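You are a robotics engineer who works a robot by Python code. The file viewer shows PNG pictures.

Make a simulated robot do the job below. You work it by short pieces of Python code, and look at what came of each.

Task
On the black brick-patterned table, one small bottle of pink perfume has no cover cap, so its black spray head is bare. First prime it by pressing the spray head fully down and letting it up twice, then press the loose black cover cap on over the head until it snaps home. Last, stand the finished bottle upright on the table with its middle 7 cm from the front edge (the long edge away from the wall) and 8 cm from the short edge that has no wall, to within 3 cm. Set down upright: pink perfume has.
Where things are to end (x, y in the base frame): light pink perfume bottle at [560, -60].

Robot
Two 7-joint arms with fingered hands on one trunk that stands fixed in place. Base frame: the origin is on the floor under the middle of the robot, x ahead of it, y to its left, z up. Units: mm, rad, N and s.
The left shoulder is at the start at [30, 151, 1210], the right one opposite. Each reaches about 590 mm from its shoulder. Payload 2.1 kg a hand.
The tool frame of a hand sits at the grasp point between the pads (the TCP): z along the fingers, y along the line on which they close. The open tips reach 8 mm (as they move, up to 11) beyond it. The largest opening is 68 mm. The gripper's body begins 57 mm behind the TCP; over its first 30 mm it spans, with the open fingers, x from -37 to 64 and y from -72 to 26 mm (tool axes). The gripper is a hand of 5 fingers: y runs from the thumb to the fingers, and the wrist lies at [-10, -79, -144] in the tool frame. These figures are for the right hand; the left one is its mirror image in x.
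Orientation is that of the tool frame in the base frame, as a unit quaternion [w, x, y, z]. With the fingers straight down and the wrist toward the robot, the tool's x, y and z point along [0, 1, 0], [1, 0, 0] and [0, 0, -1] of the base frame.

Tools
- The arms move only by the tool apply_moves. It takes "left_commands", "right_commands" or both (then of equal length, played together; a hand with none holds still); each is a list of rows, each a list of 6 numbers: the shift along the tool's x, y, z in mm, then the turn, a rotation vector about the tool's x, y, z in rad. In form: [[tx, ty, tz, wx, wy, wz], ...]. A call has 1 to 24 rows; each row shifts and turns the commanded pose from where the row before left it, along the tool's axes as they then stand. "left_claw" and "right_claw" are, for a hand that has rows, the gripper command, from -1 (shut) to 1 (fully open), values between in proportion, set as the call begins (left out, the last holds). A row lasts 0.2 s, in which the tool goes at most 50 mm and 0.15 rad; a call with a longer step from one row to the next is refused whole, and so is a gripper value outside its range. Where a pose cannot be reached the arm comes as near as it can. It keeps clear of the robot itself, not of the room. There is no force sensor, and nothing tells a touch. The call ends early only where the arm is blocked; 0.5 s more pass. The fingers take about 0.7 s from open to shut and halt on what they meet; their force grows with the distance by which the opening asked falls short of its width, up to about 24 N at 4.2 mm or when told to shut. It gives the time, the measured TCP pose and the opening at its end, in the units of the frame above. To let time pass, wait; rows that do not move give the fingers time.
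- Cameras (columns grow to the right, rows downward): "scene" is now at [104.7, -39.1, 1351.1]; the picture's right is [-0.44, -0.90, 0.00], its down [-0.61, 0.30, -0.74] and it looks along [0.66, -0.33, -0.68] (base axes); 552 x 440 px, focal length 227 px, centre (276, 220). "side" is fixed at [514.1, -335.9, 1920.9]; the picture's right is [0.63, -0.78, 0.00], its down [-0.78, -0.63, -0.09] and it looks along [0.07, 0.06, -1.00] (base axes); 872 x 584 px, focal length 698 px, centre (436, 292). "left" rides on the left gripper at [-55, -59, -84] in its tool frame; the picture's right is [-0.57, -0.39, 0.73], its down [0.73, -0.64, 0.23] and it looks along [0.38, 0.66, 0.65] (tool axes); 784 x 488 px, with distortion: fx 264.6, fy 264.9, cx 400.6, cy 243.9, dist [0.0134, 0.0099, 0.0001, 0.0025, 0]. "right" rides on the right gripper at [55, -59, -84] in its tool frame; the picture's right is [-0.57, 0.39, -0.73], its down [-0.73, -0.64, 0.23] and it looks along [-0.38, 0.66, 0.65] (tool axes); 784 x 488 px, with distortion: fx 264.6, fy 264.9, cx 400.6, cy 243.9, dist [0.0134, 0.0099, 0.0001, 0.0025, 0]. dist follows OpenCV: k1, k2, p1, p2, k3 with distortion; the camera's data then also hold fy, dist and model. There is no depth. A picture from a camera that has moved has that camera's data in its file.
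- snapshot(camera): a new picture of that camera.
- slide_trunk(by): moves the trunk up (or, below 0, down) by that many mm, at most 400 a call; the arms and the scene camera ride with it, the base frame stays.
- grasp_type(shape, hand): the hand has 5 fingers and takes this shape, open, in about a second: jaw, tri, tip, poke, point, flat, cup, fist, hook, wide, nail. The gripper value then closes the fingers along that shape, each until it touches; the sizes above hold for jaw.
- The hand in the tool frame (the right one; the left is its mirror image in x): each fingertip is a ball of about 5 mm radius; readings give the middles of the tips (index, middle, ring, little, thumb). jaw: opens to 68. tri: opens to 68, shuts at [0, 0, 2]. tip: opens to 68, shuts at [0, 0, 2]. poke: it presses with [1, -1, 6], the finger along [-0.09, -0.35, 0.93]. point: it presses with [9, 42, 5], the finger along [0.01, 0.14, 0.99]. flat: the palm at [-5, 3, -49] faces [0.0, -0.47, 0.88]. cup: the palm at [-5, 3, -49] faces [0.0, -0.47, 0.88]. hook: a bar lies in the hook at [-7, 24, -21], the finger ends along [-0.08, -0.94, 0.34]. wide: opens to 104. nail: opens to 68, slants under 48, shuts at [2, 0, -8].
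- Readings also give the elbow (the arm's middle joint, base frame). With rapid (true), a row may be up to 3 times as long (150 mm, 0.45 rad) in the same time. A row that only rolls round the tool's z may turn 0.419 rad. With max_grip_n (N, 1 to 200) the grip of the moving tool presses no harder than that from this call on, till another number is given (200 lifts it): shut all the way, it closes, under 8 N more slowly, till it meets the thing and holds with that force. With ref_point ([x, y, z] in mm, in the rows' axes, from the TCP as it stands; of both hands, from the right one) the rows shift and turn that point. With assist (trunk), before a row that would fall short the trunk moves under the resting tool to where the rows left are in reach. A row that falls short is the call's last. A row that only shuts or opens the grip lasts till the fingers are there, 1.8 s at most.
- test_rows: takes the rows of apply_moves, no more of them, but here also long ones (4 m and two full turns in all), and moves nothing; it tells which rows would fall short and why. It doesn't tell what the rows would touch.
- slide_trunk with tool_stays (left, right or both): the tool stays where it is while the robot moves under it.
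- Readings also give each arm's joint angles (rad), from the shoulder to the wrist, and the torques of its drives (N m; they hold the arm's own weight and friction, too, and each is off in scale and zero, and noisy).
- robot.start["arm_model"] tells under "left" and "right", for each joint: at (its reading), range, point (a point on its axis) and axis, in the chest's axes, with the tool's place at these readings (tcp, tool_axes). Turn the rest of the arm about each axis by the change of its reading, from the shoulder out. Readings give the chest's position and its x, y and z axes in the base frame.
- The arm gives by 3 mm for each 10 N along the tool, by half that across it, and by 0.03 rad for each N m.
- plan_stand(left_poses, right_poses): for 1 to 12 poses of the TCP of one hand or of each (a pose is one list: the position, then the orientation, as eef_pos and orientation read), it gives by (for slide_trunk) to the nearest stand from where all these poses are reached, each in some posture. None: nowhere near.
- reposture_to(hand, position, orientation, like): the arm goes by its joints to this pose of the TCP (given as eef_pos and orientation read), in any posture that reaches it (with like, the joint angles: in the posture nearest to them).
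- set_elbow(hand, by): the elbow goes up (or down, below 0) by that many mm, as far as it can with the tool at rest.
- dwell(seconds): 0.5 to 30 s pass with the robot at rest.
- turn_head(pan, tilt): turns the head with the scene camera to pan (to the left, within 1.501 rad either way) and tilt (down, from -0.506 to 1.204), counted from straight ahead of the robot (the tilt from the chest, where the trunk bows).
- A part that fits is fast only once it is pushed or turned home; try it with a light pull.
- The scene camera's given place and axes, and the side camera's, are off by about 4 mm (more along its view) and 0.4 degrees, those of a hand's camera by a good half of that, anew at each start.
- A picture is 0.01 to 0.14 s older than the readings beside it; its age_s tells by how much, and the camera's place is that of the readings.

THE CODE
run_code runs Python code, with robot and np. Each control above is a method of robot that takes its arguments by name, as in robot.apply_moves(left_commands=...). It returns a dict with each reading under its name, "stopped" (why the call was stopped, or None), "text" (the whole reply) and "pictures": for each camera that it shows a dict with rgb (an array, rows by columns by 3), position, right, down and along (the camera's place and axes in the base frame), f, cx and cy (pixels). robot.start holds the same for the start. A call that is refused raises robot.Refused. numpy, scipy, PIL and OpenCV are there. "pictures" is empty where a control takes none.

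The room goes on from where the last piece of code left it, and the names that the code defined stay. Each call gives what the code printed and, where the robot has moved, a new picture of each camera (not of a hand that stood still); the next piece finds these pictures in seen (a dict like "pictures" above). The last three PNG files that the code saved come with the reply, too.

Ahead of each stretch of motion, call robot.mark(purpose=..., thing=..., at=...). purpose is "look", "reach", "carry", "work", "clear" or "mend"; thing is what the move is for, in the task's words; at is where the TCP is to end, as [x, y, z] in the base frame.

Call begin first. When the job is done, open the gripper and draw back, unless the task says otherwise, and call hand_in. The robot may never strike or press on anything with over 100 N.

Request:
begin()

```text
The code runs in /workdir/runs/start0.
t: 0.0
left_eef_pos: [320.4, 17.6, 1117.5]
left_orientation: [-0.001, 0.707, 0.707, 0.001]
left_width: 67.5
left_shape: jaw
left_fingertips: [[-4.1, 37.9, 1.4], [6.8, 38.4, 2.8], [18.7, 38.5, 0.3], [27.9, 37.3, -12.5], [0.0, -39.3, 1.0]]
left_joint angles: [1.681, 0.478, -1.382, 2.149, 1.082, -1.761, 1.573]
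left_joint torques: [5.78, 0.38, 1.88, -0.07, -0.22, 0.06, -0.01]
left_elbow: [234.9, 224.9, 1229.0]
right_eef_pos: [330.5, -275.3, 1059.6]
right_orientation: [-0.001, 0.707, 0.707, 0.0]
right_width: 67.9
right_shape: jaw
right_fingertips: [[3.5, 37.7, 1.8], [-7.0, 38.7, 3.6], [-17.9, 38.7, -0.4], [-27.7, 37.2, -12.3], [-0.5, -39.4, 0.8]]
right_joint angles: [0.209, 1.311, -0.024, 2.096, 1.089, -1.258, 0.539]
right_joint torques: [1.69, 4.02, 2.64, 0.0, -0.19, 0.17, 0.02]
right_elbow: [66.1, -362.6, 1159.9]
trunk travel left (down, up): [-450.0, 454.0]
chest position: [14.1, -1.9, 1211.2]
chest axes: [[0.9988, -0.0001, -0.0498], [0.0002, 1.0, 0.0015], [0.0498, -0.0015, 0.9988]]
head pan, tilt: [-0.457, 0.742]
at 0 s; pictures: scene, right, left, side
```

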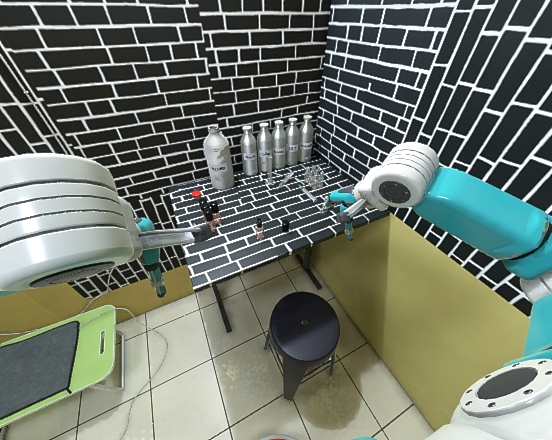

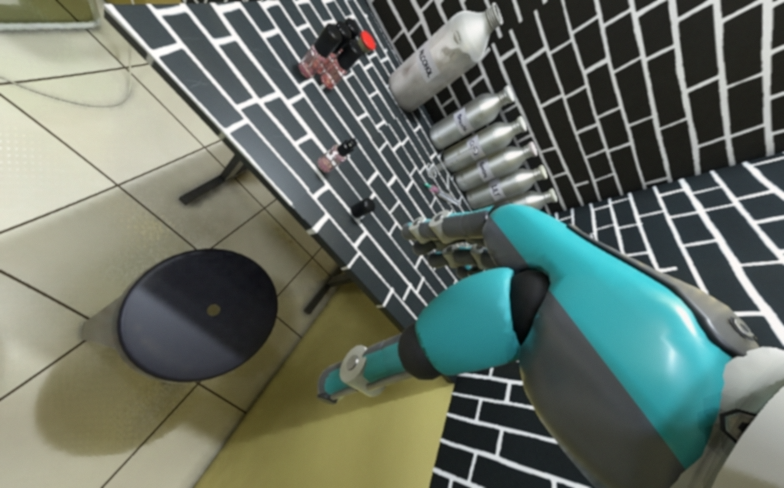

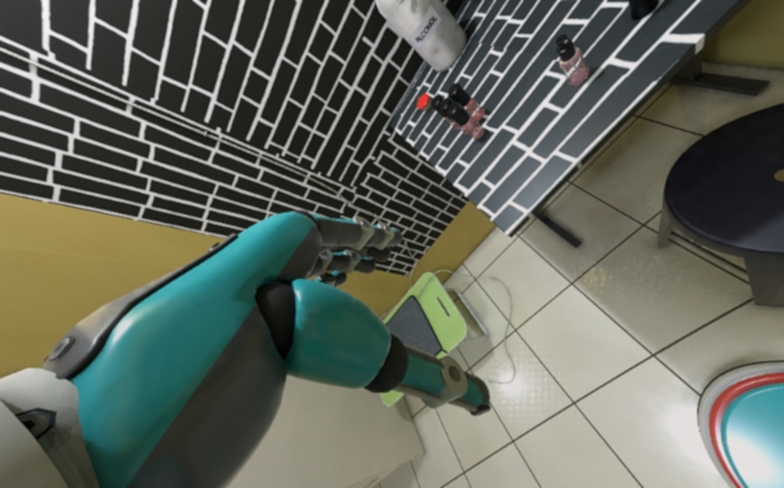

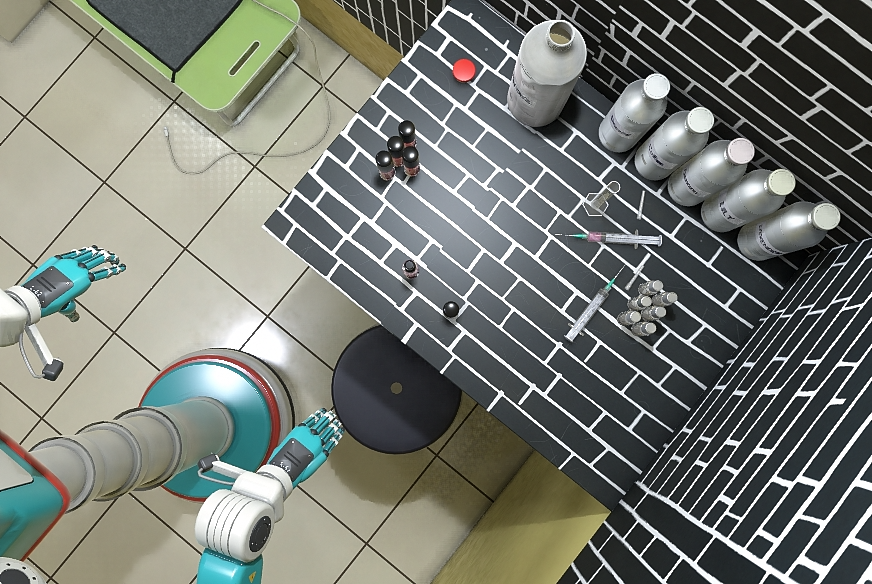

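```python
import numpy as np, cv2
from PIL import Image
S=robot.start
print(S.keys())
P=S['pictures']
for k,v in P.items():
    print(k,{a:(b if a!='rgb' else b.shape) for a,b in v.items()})
print(S['arm_model'])
def crop(p,x0,y0,x1,y1,s,name):
    im=Image.fromarray(p['rgb']).crop((x0,y0,x1,y1)).resize((int((x1-x0)*s),int((y1-y0)*s)),Image.BICUBIC)
    im.save(name)
crop(P['side'],360,230,490,340,8,'a.png')
crop(P['right'],290,110,410,240,8,'b.png')
crop(P['left'],530,0,680,110,7,'c.png')
```

```text
dict_keys(['stopped', 'text', 't', 'left_eef_pos', 'left_orientation', 'left_width', 'left_shape', 'left_fingertips', 'left_joint angles', 'left_joint torques', 'left_elbow', 'right_eef_pos', 'right_orientation', 'right_width', 'right_shape', 'right_fingertips', 'right_joint angles', 'right_joint torques', 'right_elbow', 'trunk travel left (down, up)', 'chest position', 'chest axes', 'head pan, tilt', 'pictures', 'arm_model'])
scene {'position': array([ 104.7,  -39.1, 1351.1]), 'right': array([-4.42e-01, -8.97e-01,  3.00e-04]), 'down': array([-0.6081,  0.2994, -0.7352]), 'along': array([ 0.6594, -0.3251, -0.6778]), 'f': 227.3, 'cx': 276.0, 'cy': 220.0, 'age_s': 0.047, 'rgb': (440, 552, 3)}
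right {'position': array([ 272.5, -220.6, 1143.3]), 'right': array([ 0.389 , -0.5668,  0.7262]), 'down': array([-0.6395, -0.7336, -0.23  ]), 'along': array([ 0.6631, -0.3749, -0.6479]), 'f': 264.6, 'cx': 400.6, 'cy': 243.9, 'fy': 264.9, 'dist': array([0.0134, 0.0099, 0.0001, 0.0025, 0.    ]), 'model': 'radial', 'age_s': 0.016, 'rgb': (488, 784, 3)}
left {'position': array([ 261.4,  -38.6, 1202.7]), 'right': array([-0.387 , -0.5666, -0.7275]), 'down': array([-0.6413,  0.7323, -0.2292]), 'along': array([ 0.6625,  0.3778, -0.6467]), 'f': 264.6, 'cx': 400.6, 'cy': 243.9, 'fy': 264.9, 'dist': array([0.0134, 0.0099, 0.0001, 0.0025, 0.    ]), 'model': 'radial', 'age_s': 0.038, 'rgb': (488, 784, 3)}
side {'position': array([ 514.1, -335.9, 1920.9]), 'right': array([ 0.6282, -0.778 ,  0.    ]), 'down': array([-0.775 , -0.6258, -0.088 ]), 'along': array([ 0.0684,  0.0553, -0.9961]), 'f': 698.1, 'cx': 436.0, 'cy': 292.0, 'age_s': 0.029, 'rgb': (584, 872, 3)}
{'left': {'at': [1.68058, 0.47874, -1.3816, 2.14833, 1.0821, -1.76086, 1.57167], 'range': [[-1.15192, 2.96706], [-0.40143, 2.56563], [-2.56563, 2.56563], [0.03491, 2.51327], [-2.86234, 2.86234], [-2.00713, 2.00713], [-3.00197, 3.00197]], 'point': [[15.6, 93.4, 0.0], [15.6, 152.6, -0.1], [73.4, 182.8, 6.4], [219.1, 231.1, 27.8], [235.8, 165.5, 42.6], [219.0, 31.0, 62.6], [254.4, 30.9, 20.5]], 'axis': [[-0.0001, -1.0, 0.0014], [-0.1132, 0.0014, 0.9936], [-0.8819, -0.4608, -0.0998], [0.1973, -0.1683, -0.9658], [0.1226, 0.9817, -0.146], [-0.7662, 0.0001, -0.6426], [-0.6426, 0.0017, 0.7662]], 'slides': [False, False, False, False, False, False, False], 'tcp': [305.6, 20.8, -76.9], 'tool_axes': [[0.0005, 1.0, -0.0019], [0.9986, -0.0004, 0.0521], [0.0521, -0.0019, -0.9986]]}, 'right': {'at': [0.21014, 1.31074, -0.02513, 2.09544, 1.08978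, -1.25838, 0.53913], 'range': [[-1.15192, 2.96706], [-0.40143, 2.56563], [-2.56563, 2.56563], [0.03491, 2.51327], [-2.86234, 2.86234], [-2.00713, 2.00713], [-3.00197, 3.00197]], 'point': [[15.6, -89.9, 0.2], [15.6, -149.1, 0.3], [19.2, -212.4, -16.1], [52.4, -360.1, -49.5], [119.1, -349.6, -34.0], [231.9, -282.4, 5.5], [267.3, -282.4, -36.7]], 'axis': [[-0.0001, -1.0, 0.0014], [-0.9773, -0.0002, -0.2121], [0.0545, -0.9667, -0.2499], [-0.1803, -0.2557, 0.9498], [0.8228, 0.49, 0.2881], [0.3945, -0.8571, 0.3312], [0.6423, -0.0006, -0.7665]], 'slides': [False, False, False, False, False, False, False], 'tcp': [318.5, -272.7, -134.1], 'tool_axes': [[-0.0011, 1.0, -0.0017], [0.9987, 0.0012, 0.0516], [0.0516, -0.0016, -0.9987]]}}
at 0 s; pictures: a.png, b.png, c.png
```

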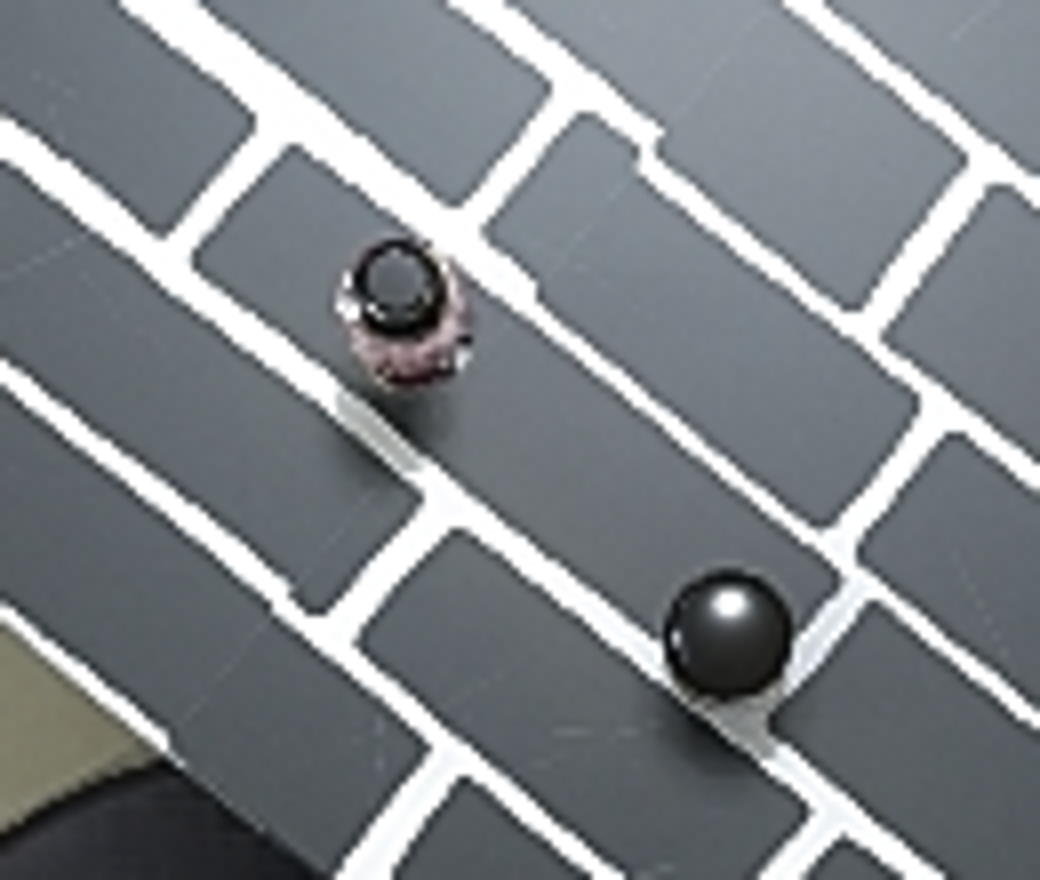

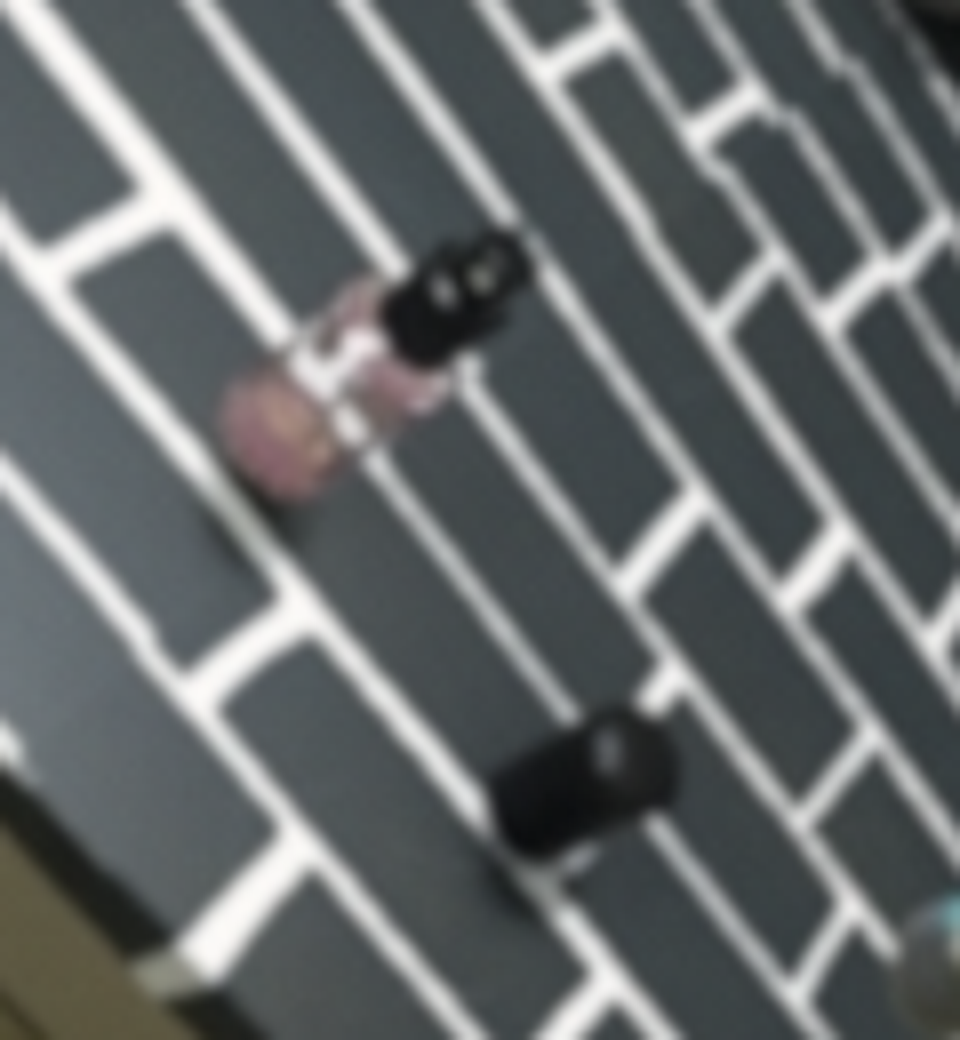

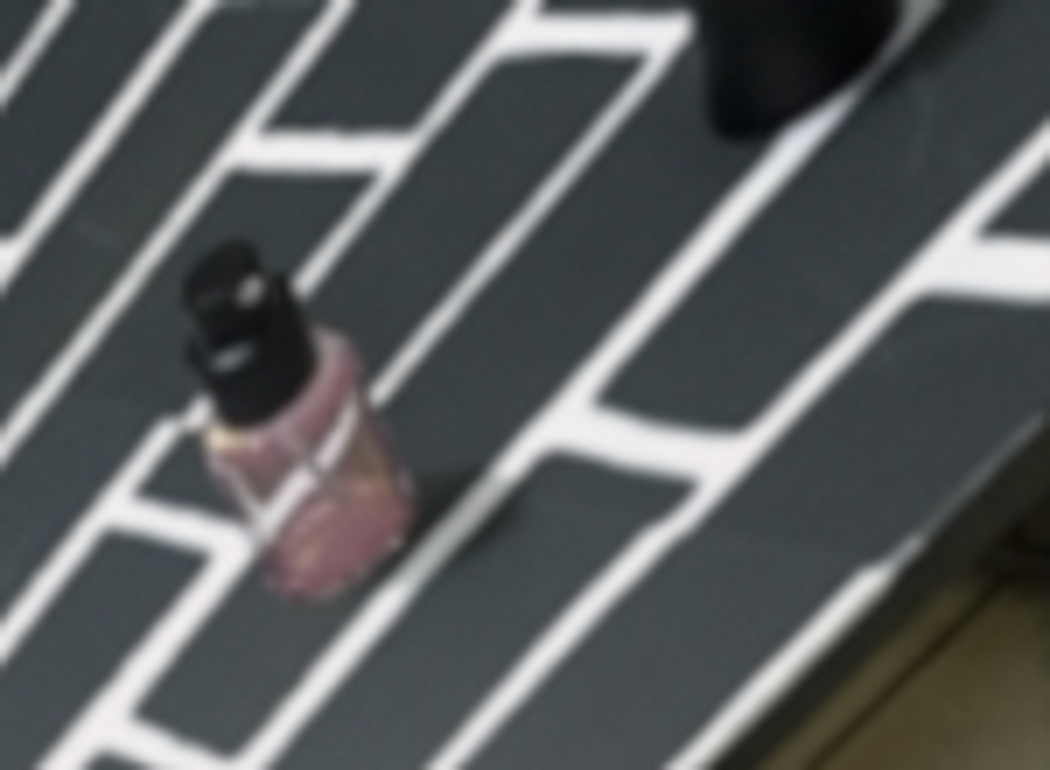

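```python
def ray(p,u,v):
    if 'dist' in p and p.get('dist') is not None:
        K=np.array([[p['f'],0,p['cx']],[0,p.get('fy',p['f']),p['cy']],[0,0,1]])
        xy=cv2.undistortPoints(np.array([[[u,v]]],float),K,np.array(p['dist'],float))[0,0]
    else:
        xy=np.array([(u-p['cx'])/p['f'],(v-p['cy'])/p['f']])
    d=np.array(p['along'])+xy[0]*np.array(p['right'])+xy[1]*np.array(p['down'])
    return np.array(p['position'],float),d/np.linalg.norm(d)
def proj(p,X):
    X=np.atleast_2d(np.array(X,float))-np.array(p['position'])
    c=np.stack([X@p['right'],X@p['down'],X@p['along']],1)
    if 'dist' in p and p.get('dist') is not None:
        K=np.array([[p['f'],0,p['cx']],[0,p.get('fy',p['f']),p['cy']],[0,0,1]])
        return cv2.projectPoints(c,np.zeros(3),np.zeros(3),K,np.array(p['dist'],float))[0][:,0]
    return np.stack([p['cx']+p['f']*c[:,0]/c[:,2],p['cy']+p['f']*c[:,1]/c[:,2]],1)
def tri(obs):
    A=np.zeros((3,3));b=np.zeros(3);R=[]
    for p,u,v in obs:
        o,d=ray(p,u,v);M=np.eye(3)-np.outer(d,d);A+=M;b+=M@o;R.append((o,M))
    X=np.linalg.solve(A,b)
    return X,[round(float(np.linalg.norm(M@(X-o))),1) for o,M in R]
def onz(p,u,v,z):
    o,d=ray(p,u,v);return o+d*(z-o[2])/d[2]
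# junction points
sd=lambda x,y:(P['side'],360+x/8,230+y/8)
rt=lambda x,y:(P['right'],290+x/8,110+y/8)
lf=lambda x,y:(P['left'],530+x/7,y/7)
print('J1',tri([sd(447,505),rt(297,607),lf(572,420)]))
print('J2',tri([sd(332,633),rt(197,703),lf(727,462)]))
print('J3',tri([sd(445,758),rt(297,845),lf(935,265)]))
print('head top',tri([sd(398,280),rt(503,258),lf(222,275)]))
print('bottom',tri([sd(408,335),rt(282,435),lf(335,530)]))
print('cap top',tri([sd(728,630),rt(645,750)]))
print('corner',tri([(P['side'],263,226),(P['right'],104,4),(P['left'],511,236),(P['scene'],193,291)]))
crop(P['scene'],180,170,340,300,7,'a.png')
```

```text
J1 (array([ 567.99850887, -248.26070001,  800.97885   ]), [1.9, 3.8, 3.4])
J2 (array([ 534.06628818, -247.46798789,  800.22570029]), [0.8, 1.8, 2.1])
J3 (array([ 529.08468359, -280.22965858,  801.73772168]), [1.3, 2.4, 1.7])
head top (array([ 591.71385568, -220.27667163,  878.87712267]), [1.7, 3.0, 2.1])
bottom (array([ 590.56123179, -220.24202927,  805.53459173]), [2.0, 2.8, 1.4])
cap top (array([ 583.08859882, -308.83072006,  841.0693333 ]), [1.7, 1.7])
corner (array([494.69431958,  17.9840396 , 792.76119113]), [4.4, 6.9, 6.7, 2.6])
at 0 s; pictures: a.png
```

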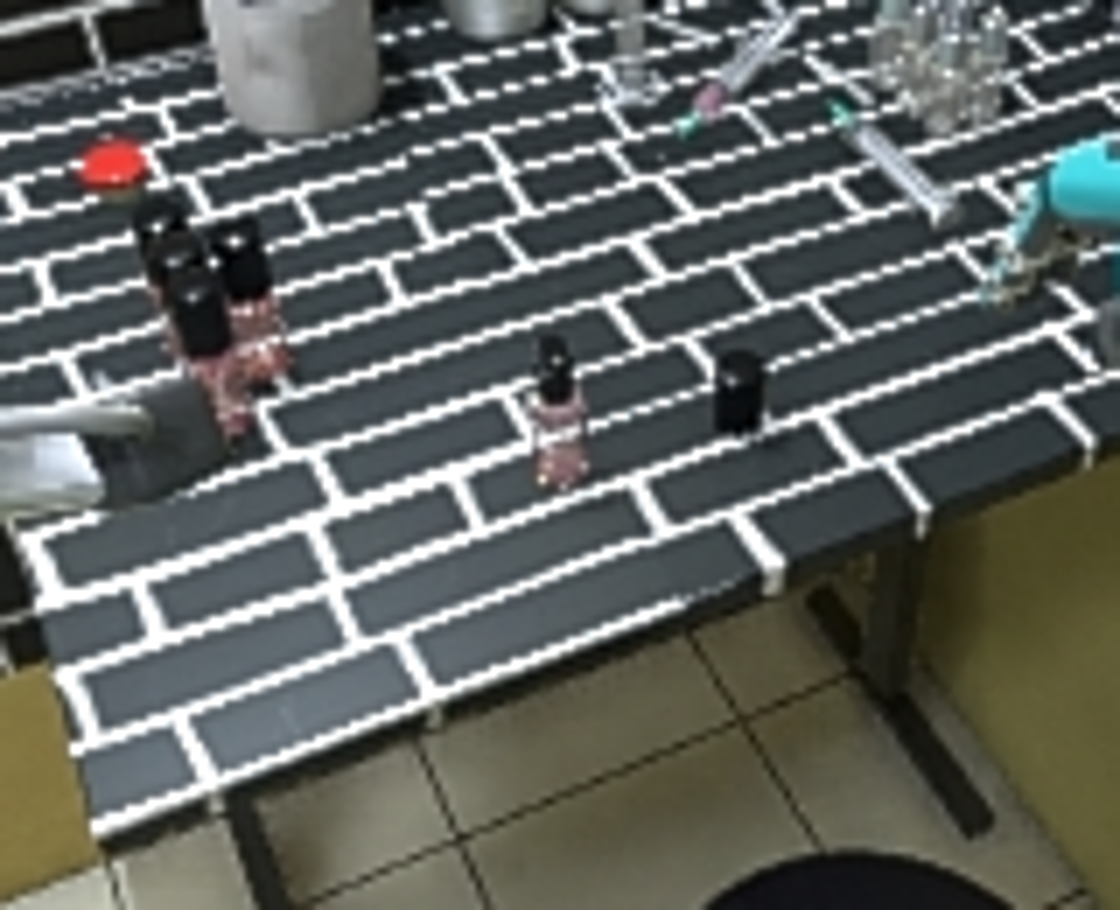

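```python
from scipy.spatial.transform import Rotation as Rot
def q_of(R):
    q=Rot.from_matrix(R).as_quat();return [float(q[3]),float(q[0]),float(q[1]),float(q[2])]
def R_of(q): return Rot.from_quat([q[1],q[2],q[3],q[0]]).as_matrix()
Rdown=np.array([[0,1,0],[1,0,0],[0,0,-1.]]).T
def Rz(a): return Rot.from_euler('z',a,degrees=True).as_matrix()
def Ry(a): return Rot.from_euler('y',a,degrees=True).as_matrix()
def Rx(a): return Rot.from_euler('x',a,degrees=True).as_matrix()
def pose(p,R): return [float(x) for x in p]+q_of(R)
def ps(**k):
    try:
        r=robot.plan_stand(**k);return r['text']
    except robot.Refused as e: return 'REF '+str(e)
for tilt in (0,15,30,45):
    print(tilt,ps(right_poses=[pose([591,-220,885],Ry(-tilt)@Rdown),pose([583,-309,825],Ry(-tilt)@Rdown)]))
# left side grasp: tool x down, z horizontal heading yaw, pitched down
def side(hand,yaw,pitch):
    z=np.array([1,0,0.]);x=np.array([0,0,-1.]) if hand=='left' else np.array([0,0,1.])
    R=np.array([x,np.cross(z,x),z]).T
    return Rz(yaw)@Ry(pitch)@R
for yaw in (0,-30,-60):
  for pitch in (15,35):
    print('L',yaw,pitch,ps(left_poses=[pose([591,-220,840],side('left',yaw,pitch))]))
```

```text
0 by: None
15 by: None
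30 by: None
45 by: -400.0
L 0 15 by: None
L 0 35 by: None
L -30 15 by: None
L -30 35 by: None
L -60 15 by: None
L -60 35 by: None
at 0 s; pictures: scene, side
```

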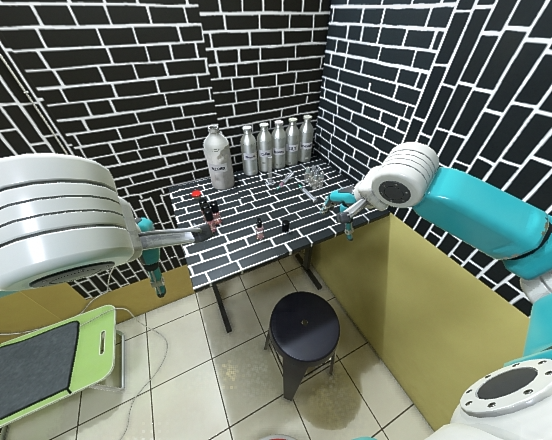

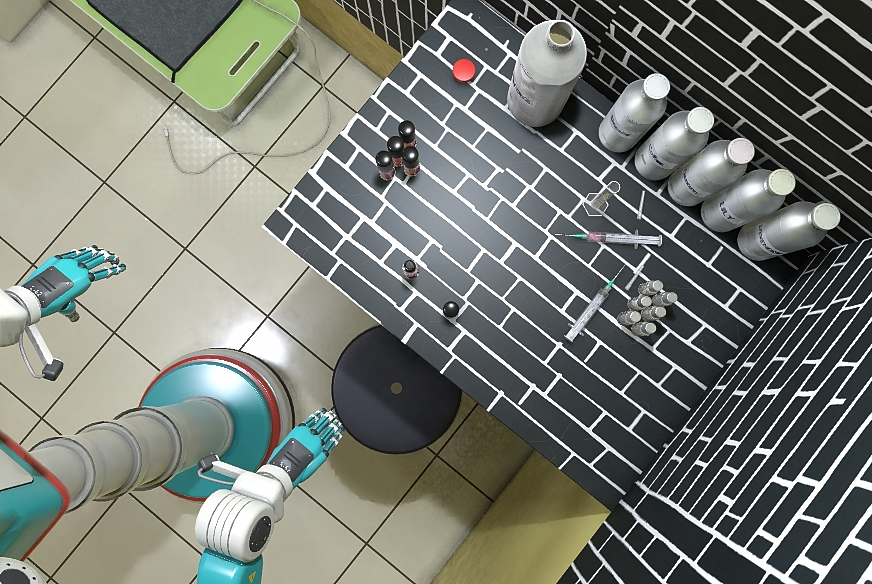

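```python
from scipy.optimize import least_squares
AM=S['arm_model']
def fk(hand,q,full=False):
    m=AM[hand];R=np.eye(3);t=np.zeros(3);pts=[]
    for i in range(7):
        a=np.array(m['axis'][i]);a=a/np.linalg.norm(a);p=np.array(m['point'][i])
        pts.append(R@p+t)
        Ri=Rot.from_rotvec(a*(q[i]-m['at'][i])).as_matrix()
        t=R@(p-Ri@p)+t;R=R@Ri
    tcp=R@np.array(m['tcp'])+t;Rt=R@np.array(m['tool_axes']).T
    return (tcp,Rt,pts) if full else (tcp,Rt)
C0=np.array(S['chest position']);CR=np.array(S['chest axes']).T
def ik(hand,p,R,dz=0,q0=None,C=None,CRm=None,n=8,reg=0.5):
    m=AM[hand];lo,hi=np.array(m['range']).T
    C=C0+[0,0,dz] if C is None else C;CRm=CR if CRm is None else CRm
    pc=CRm.T@(np.array(p)-C);Rc=CRm.T@R
    best=None;rs=np.random.RandomState(0)
    q00=np.array(m['at']) if q0 is None else np.array(q0)
    for k in range(n):
        qs=q00 if k==0 else lo+(hi-lo)*rs.rand(7)
        def f(q):
            t,Rt=fk(hand,q);return np.r_[t-pc,200*Rot.from_matrix(Rc.T@Rt).as_rotvec(),reg*(q-q00)]
        s=least_squares(f,np.clip(qs,lo+.02,hi-.02),bounds=(lo+.01,hi-.01),max_nfev=60)
        e=np.linalg.norm(s.fun[:6])
        if best is None or e<best[0]: best=(e,s.x)
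        if e<0.5:break
    return best
t,Rt,pts=fk('right',AM['right']['at'],True)
print(np.round(pts,1),t)
print([np.linalg.norm(pts[3]-pts[1]),np.linalg.norm(pts[5]-pts[3]),np.linalg.norm(t-pts[5])],Rt.T@(pts[5]-t),Rt.T@(pts[6]-t))
for dz in (-250,-330,-400):
  for tilt in (15,30,45,60):
    e,q=ik('right',[591,-220,885],Ry(-tilt)@Rdown,dz,n=2);print(dz,tilt,round(e,1),q.round(2))
for z in (850,950):
  for x in (540,560,580,600,620):
    print(x,z,ps(right_poses=[pose([x,-151,z],Ry(-30)@Rdown)]),ps(right_poses=[pose([x,-151,z],Ry(-60)@Rdown)]))
```

```text
[[ 1.560e+01 -8.990e+01  2.000e-01]
 [ 1.560e+01 -1.491e+02  3.000e-01]
 [ 1.920e+01 -2.124e+02 -1.610e+01]
 [ 5.240e+01 -3.601e+02 -4.950e+01]
 [ 1.191e+02 -3.496e+02 -3.400e+01]
 [ 2.319e+02 -2.824e+02  5.500e+00]
 [ 2.673e+02 -2.824e+02 -3.670e+01]] [ 318.5 -272.7 -134.1]
[np.float64(219.8983401483513), np.float64(203.1810522661993), np.float64(164.56551886710653)] [  -9.84206  -79.2957  -143.87156] [ -9.80926 -46.11924 -99.89978]
-250 15 28.2 [ 1.59  0.21 -0.35  0.24  0.48 -0.79 -0.15]
-250 30 4.6 [ 1.52  0.22 -0.28  0.24  0.56 -0.55 -0.27]
-250 45 0.0 [ 1.24  0.36 -0.48  0.69  0.58 -0.37  0.02]
-250 60 0.0 [ 1.12  0.35 -0.44  0.71  0.55 -0.02  0.  ]
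-330 15 39.0 [ 1.77  0.23 -0.57  0.24  0.65 -0.91 -0.1 ]
-330 30 12.4 [ 1.71  0.23 -0.45  0.24  0.62 -0.69 -0.18]
-330 45 0.0 [ 1.46  0.35 -0.49  0.65  0.6  -0.55 -0.01]
-330 60 0.0 [ 1.26  0.37 -0.4   0.83  0.46 -0.27  0.07]
-400 15 56.6 [ 1.91  0.23 -0.65  0.24  0.7  -0.98 -0.07]
-400 30 28.5 [ 1.86  0.23 -0.51  0.24  0.63 -0.79 -0.13]
-400 45 4.8 [ 1.79  0.22 -0.33  0.24  0.6  -0.55 -0.26]
-400 60 0.0 [ 1.51  0.35 -0.46  0.69  0.57 -0.38  0.  ]
540 850 by: -300.0 by: -300.0
560 850 by: -300.0 by: -300.0
580 850 by: -300.0 by: -400.0
600 850 by: -300.0 by: -400.0
620 850 by: None by: -400.0
540 950 by: -200.0 by: -200.0
560 950 by: -200.0 by: -300.0
580 950 by: -200.0 by: -300.0
600 950 by: None by: -300.0
620 950 by: None by: -300.0
at 0 s; pictures: scene, side
```

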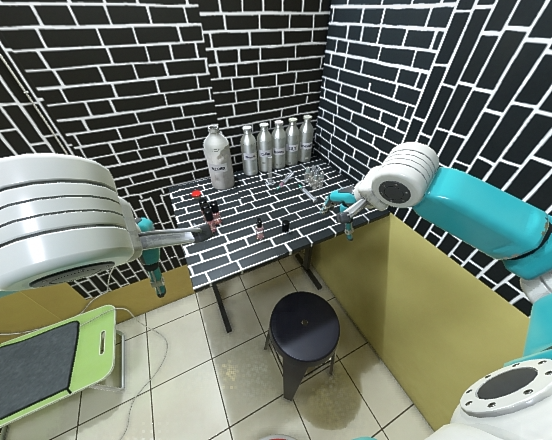

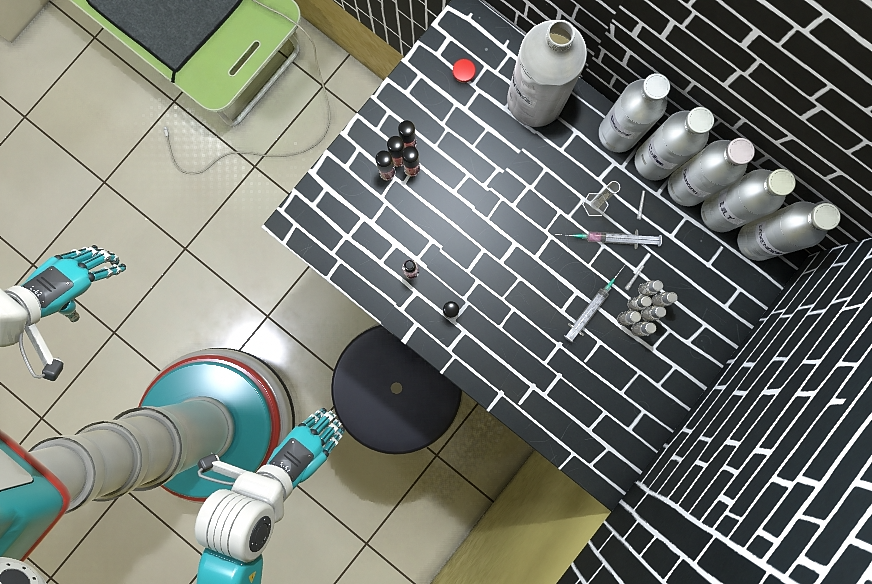

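```python
def by(**k):
    r=robot.plan_stand(**k);return r.get('by')
import time
for z in (700,760,820,880,950,1050,1150):
    lo,hi=560,760;b=None
    for i in range(6):
        m=(lo+hi)/2
        r=by(right_poses=[pose([m,-161,z],Ry(-61)@Rdown)])
        if r is None: hi=m
        else: lo=m;b=r
    print(z,lo,b)
for pitch in (15,30,45,60):
    print(pitch,[ (yaw,by(right_poses=[pose([583,-309,830],side('right',yaw,pitch))]),by(right_poses=[pose([591,-220,890],side('right',yaw,pitch))])) for yaw in (0,15,30,45)])
```

```text
700 635.0 -400.0
760 644.375 -400.0
820 647.5 -400.0
880 641.25 -400.0
950 628.75 -300.0
1050 613.125 -200.0
1150 600.625 -100.0
15 [(0, -400.0, -300.0), (15, -400.0, -300.0), (30, -400.0, -300.0), (45, -400.0, -300.0)]
30 [(0, -400.0, -300.0), (15, -400.0, -300.0), (30, -400.0, -300.0), (45, None, -300.0)]
45 [(0, None, None), (15, None, None), (30, None, None), (45, None, None)]
60 [(0, None, None), (15, None, None), (30, None, None), (45, None, None)]
at 0 s; pictures: scene, side
```

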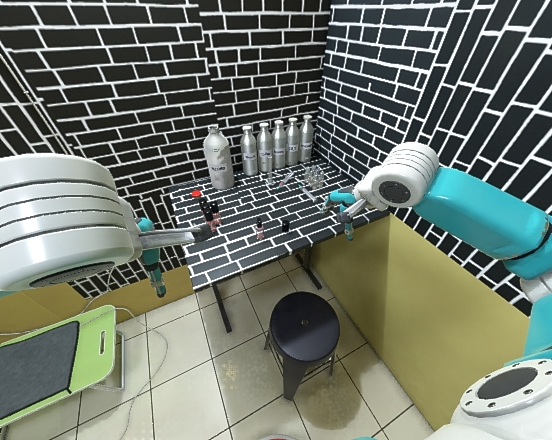

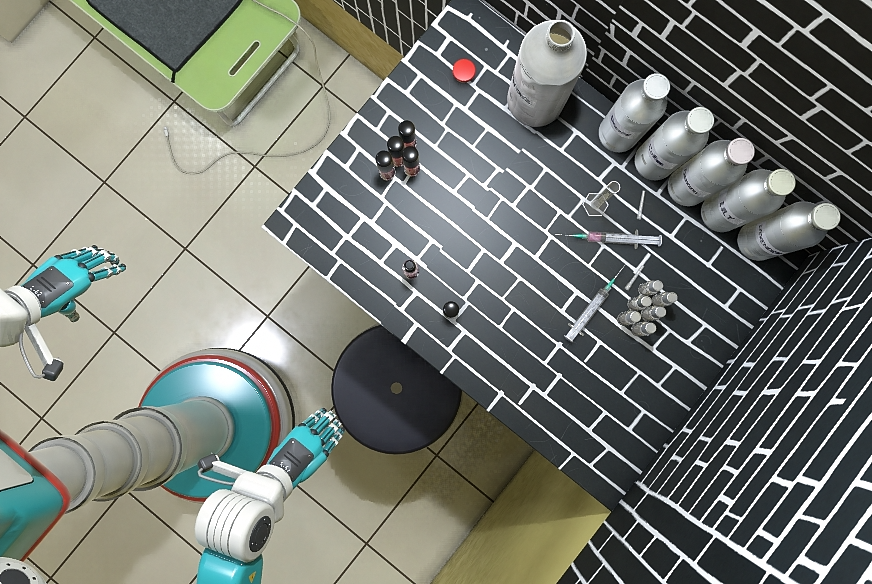

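```python
print('stool',tri([(P['side'],396,388),(P['right'],213,310),(P['scene'],305,322)]))
robot.mark(purpose="reach",thing="spray head of the pink perfume bottle",at=[591,-220,895])
r=robot.slide_trunk(by=-110)
print(r['stopped'],r['right_eef_pos'],r['chest position'],r['chest axes'])
r=robot.slide_trunk(by=-240,tool_stays='right')
print(r['stopped'],r['right_eef_pos'],r['chest position'],r['chest axes'])
r=robot.grasp_type(shape='poke',hand='right')
print(r['text'])
```

```text
stool (array([ 405.07167174, -314.35720865,  437.01220675]), [1.2, 3.0, 1.8])
None [330.1, -275.9, 949.8] [23.3, -2.6, 1103.3] [[0.9959, 0.0001, -0.0905], [0.0, 1.0, 0.0015], [0.0905, -0.0015, 0.9959]]
None [328.9, -274.8, 950.7] [57.6, -1.2, 864.1] [[0.969, 0.0003, -0.2469], [0.0, 1.0, 0.0013], [0.2469, -0.0013, 0.969]]
t: 7.5
left_eef_pos: [320.0, 17.1, 767.6]
left_orientation: [-0.001, 0.707, 0.707, 0.001]
left_width: 67.5
left_shape: jaw
left_fingertips: [[-4.1, 37.9, 1.4], [6.8, 38.4, 2.8], [18.7, 38.5, 0.3], [27.9, 37.3, -12.5], [0.0, -39.3, 1.0]]
left_joint angles: [1.742, 0.414, -1.213, 2.342, 1.082, -2.018, 1.693]
left_joint torques: [5.28, 0.36, 1.7, -0.13, -0.2, 0.04, -0.03]
left_elbow: [281.8, 216.5, 853.2]
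right_eef_pos: [329.8, -276.1, 949.4]
right_orientation: [-0.001, 0.707, 0.707, 0.0]
right_width: 0.2
right_shape: poke
right_fingertips: [[0.7, 5.0, 3.0], [-6.3, -2.5, -28.4], [-16.8, -3.6, -33.0], [-24.7, -6.7, -36.9], [7.2, 1.0, -25.9]]
right_joint angles: [0.367, 2.112, 0.52, 1.665, 2.028, -1.459, 0.344]
right_joint torques: [0.72, 3.76, 2.04, -1.44, -0.16, 0.2, 0.0]
right_elbow: [80.3, -330.4, 984.5]
trunk travel left (down, up): [-100.0, 804.0]
chest position: [57.6, -1.2, 864.1]
chest axes: [[0.9691, 0.0003, -0.2469], [0.0, 1.0, 0.0014], [0.2469, -0.0013, 0.9691]]
head pan, tilt: [-0.457, 0.742]
at 8 s; pictures: scene, right, left, side
```

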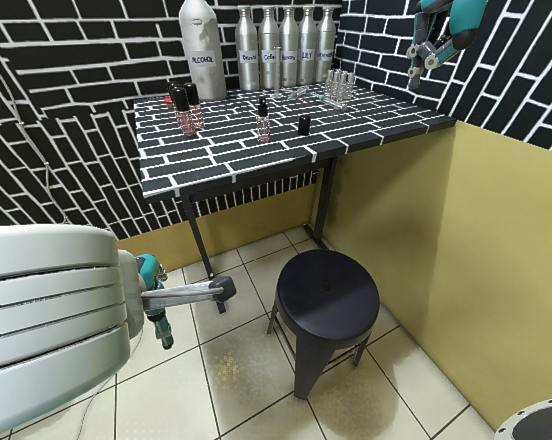

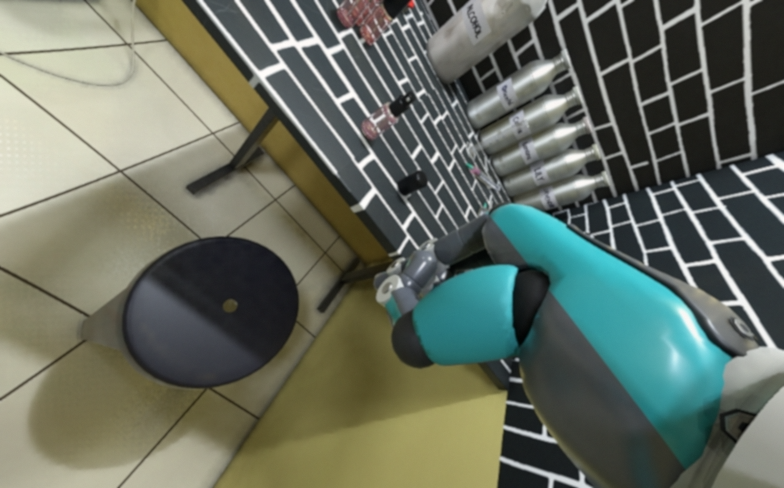

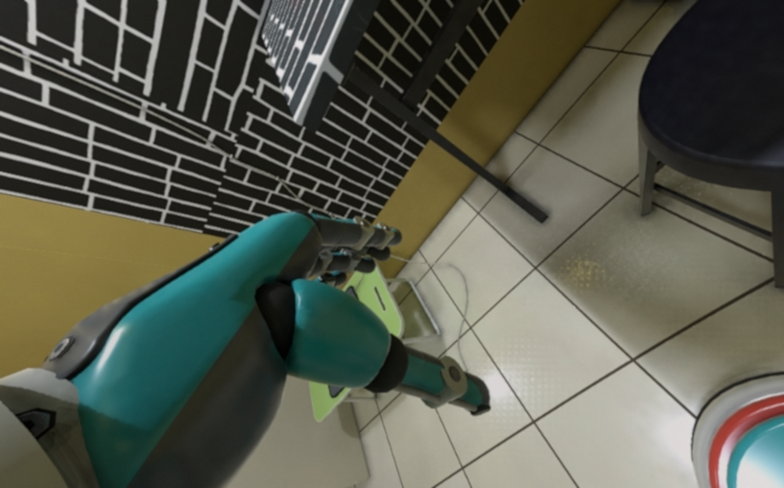

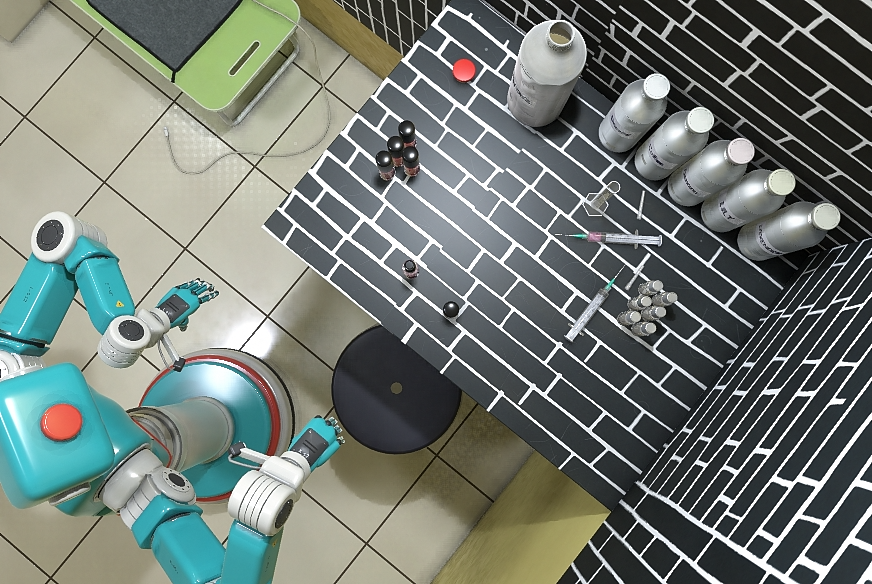

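```python
P1=dict(seen)
last=r
cmd={'p':np.array([330.0,-275.6,949.6]),'R':Rdown.copy()}
def rows_to(wps,p=None,R=None):
    p=cmd['p'].copy() if p is None else p;R=cmd['R'].copy() if R is None else R;rows=[]
    for p2,R2 in wps:
        p2=np.array(p2,float)
        rows.append([float(x) for x in np.r_[R.T@(p2-p),Rot.from_matrix(R.T@R2).as_rotvec()]]);p,R=p2,R2
    return rows,p,R
def line(p2,R2=None,n=None,step=35,ang=0.12,p=None,R=None,ease=True):
    p=cmd['p'] if p is None else np.array(p,float);R=cmd['R'] if R is None else R
    R2=R if R2 is None else R2;p2=np.array(p2,float)
    rv=Rot.from_matrix(R.T@R2).as_rotvec()
    if n is None: n=max(1,int(np.ceil(max(np.linalg.norm(p2-p)/step,np.linalg.norm(rv)/ang))))+(1 if ease else 0)
    w=np.ones(n)
    if ease and n>2: w[0]=w[-1]=0.5
    s=np.cumsum(w)/w.sum()
    return [(p+(p2-p)*a,R@Rot.from_rotvec(rv*a).as_matrix()) for a in s]
def go(wps,**k):
    global last
    rows,p,R=rows_to(wps)
    r=robot.apply_moves(right_commands=rows,**k);last=r
    cmd['p'],cmd['R']=p,R
    Rm=R_of(r['right_orientation'])
    print('t',r['t'],'stop',r['stopped'],'pos',r['right_eef_pos'],'err',(np.array(r['right_eef_pos'])-p).round(1),'rot',Rot.from_matrix(Rm@R.T).as_rotvec().round(3),'w',r['right_width'])
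    print('  tips',r['right_fingertips'],'\n  q',r['right_joint angles'],'tau',r['right_joint torques'],'chest',r['chest position'])
    return r
def test(wps):
    rows,p,R=rows_to(wps);print(robot.test_rows(right_commands=rows)['text'])
Rp=Rz(-8)@Ry(-30)@Rdown
w=line([545,-222,918],Rp)
test(w+line([587,-220,895],Rp,p=w[-1][0],R=Rp,n=1)+line([587,-220,868],Rp,p=[587,-220,895],R=Rp,n=1))
```

```text
every row is in reach
right fingertips at the last pose, as now bent (base frame): [[590.0, -219.0, 868.0], [568.0, -223.0, 892.0], [562.0, -233.0, 895.0], [558.0, -241.0, 897.0], [574.0, -211.0, 891.0]]
at 8 s; pictures: scene, side
```

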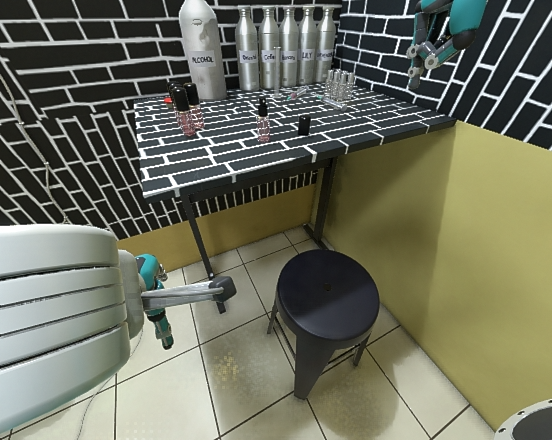

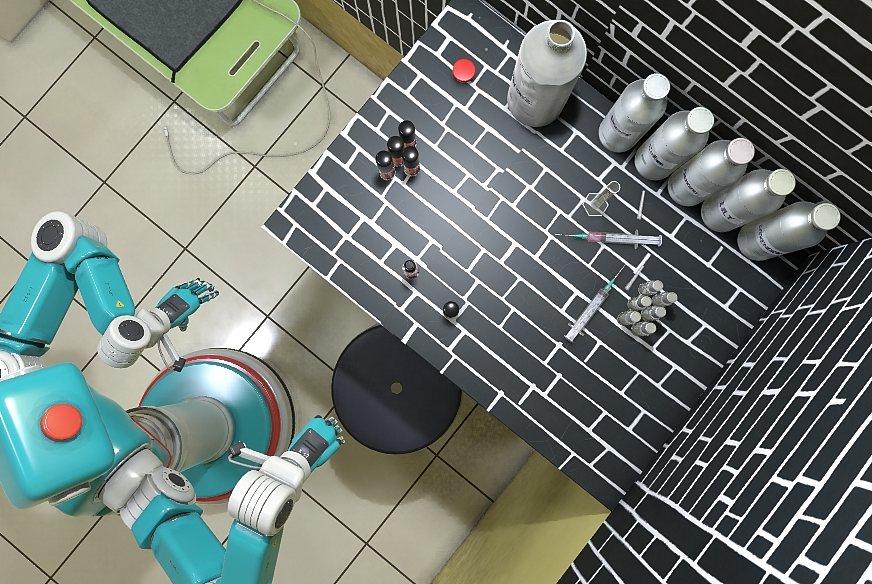

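```python
r=go(line([552,-222,912],Rp))
P2=r['pictures']
print(P2.keys())
```

```text
t 10.3 stop None pos [548.5, -222.5, 911.4] err [-3.5 -0.5 -0.6] rot [0.002 0.002 0.001] w 0.2
  tips [[1.3, -0.2, 2.2], [-5.7, -3.5, -31.4], [-16.6, -4.6, -37.1], [-23.8, -6.7, -41.0], [4.0, -1.9, -27.1]] 
  q [-0.487, 2.471, 0.81, 1.321, 1.337, -0.675, 0.977] tau [4.13, 1.81, 2.2, -1.69, -0.23, 0.16, 0.0] chest [58.6, -1.4, 861.4]
dict_keys([])
at 10 s; pictures: scene, right, side
```

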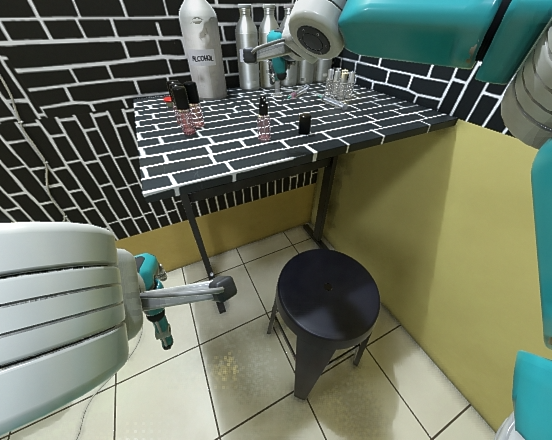

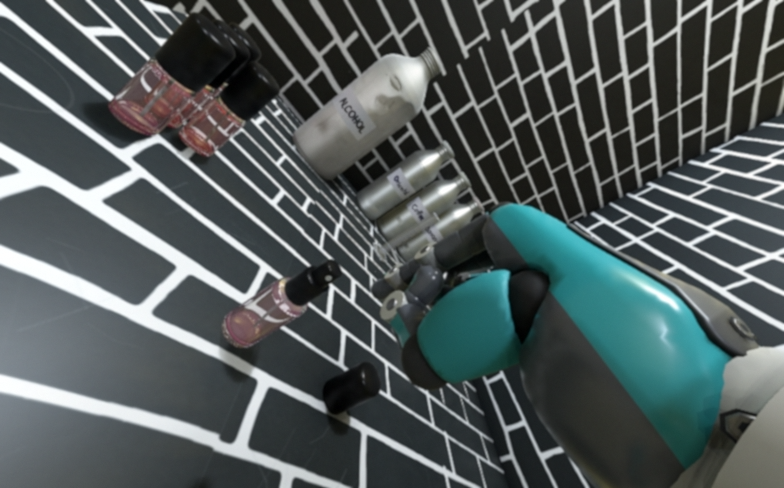

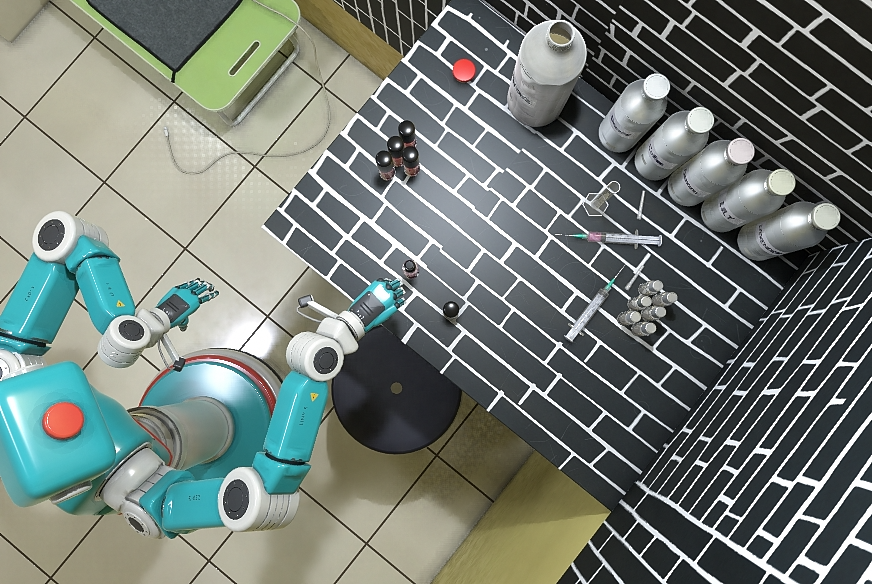

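```python
P2=dict(seen)
sn=robot.snapshot(camera='right');print(sn['text'])
h2=sn['pictures']['right']
print(h2['position'],P2['right']['position'])
def upright(p,c,W=70,z0=790,z1=910,s=8,name=None,grid=True):
    # view rectified on the vertical plane through c facing the camera; returns image and mapping
    c=np.array([c[0],c[1],0.]);d=c-np.array(p['position']);d[2]=0;d/=np.linalg.norm(d);e=np.array([d[1],-d[0],0])
    us=np.arange(-W/2,W/2,1/s);zs=np.arange(z1,z0,-1/s)
    U,Z=np.meshgrid(us,zs);X=c+U[...,None]*e+Z[...,None]*np.array([0,0,1.])
    uv=proj(p,X.reshape(-1,3)).reshape(U.shape+(2,)).astype(np.float32)
    im=cv2.remap(p['rgb'],uv[...,0]-OFF,uv[...,1]-OFF,cv2.INTER_CUBIC)
    im=(255*(im/255.)**0.6).astype(np.uint8).copy()
    if grid:
        for z in range(int(np.ceil(z0/10)*10),int(z1),10):
            y=int((z1-z)*s);cv2.line(im,(0,y),(25,y),(255,255,0),1);cv2.putText(im,str(z),(28,y+4),0,0.4,(255,255,0),1)
        for u in range(-int(W/2)//5*5,int(W/2),5):
            x=int((u+W/2)*s);cv2.line(im,(x,0),(x,12 if u%10 else 22),(0,255,0),1)
        x=int(W/2*s)
        for y in range(0,im.shape[0],16): cv2.line(im,(x,y),(x,y+3),(0,255,0),1)
    if name: Image.fromarray(im).save(name)
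    return im,e,d
OFF=0.0
a,e,d=upright(h2,[591,-220]);print(e,d)
b,e2,d2=upright(h2,[583,-309]);print(e2,d2)
Image.fromarray(np.hstack([a,b])).save('a.png')
a,e,d=upright(P1['right'],[591,-220]);print(e,d)
b,e2,d2=upright(P1['right'],[583,-309]);print(e2,d2)
Image.fromarray(np.hstack([a,b])).save('b.png')
crop(h2,60,0,300,170,4,'c.png')
```

```text
taken
[ 465.3 -154.9  954.7] [ 465.3 -154.9  954.7]
[-0.45988409 -0.88797896  0.        ] [ 0.88797896 -0.45988409  0.        ]
[-0.79470901 -0.6069906   0.        ] [ 0.6069906  -0.79470901  0.        ]
[ 0.00344394 -0.99999407  0.        ] [0.99999407 0.00344394 0.        ]
[-0.27165835 -0.96239375  0.        ] [ 0.96239375 -0.27165835  0.        ]
at 10 s; pictures: a.png, b.png, c.png
```

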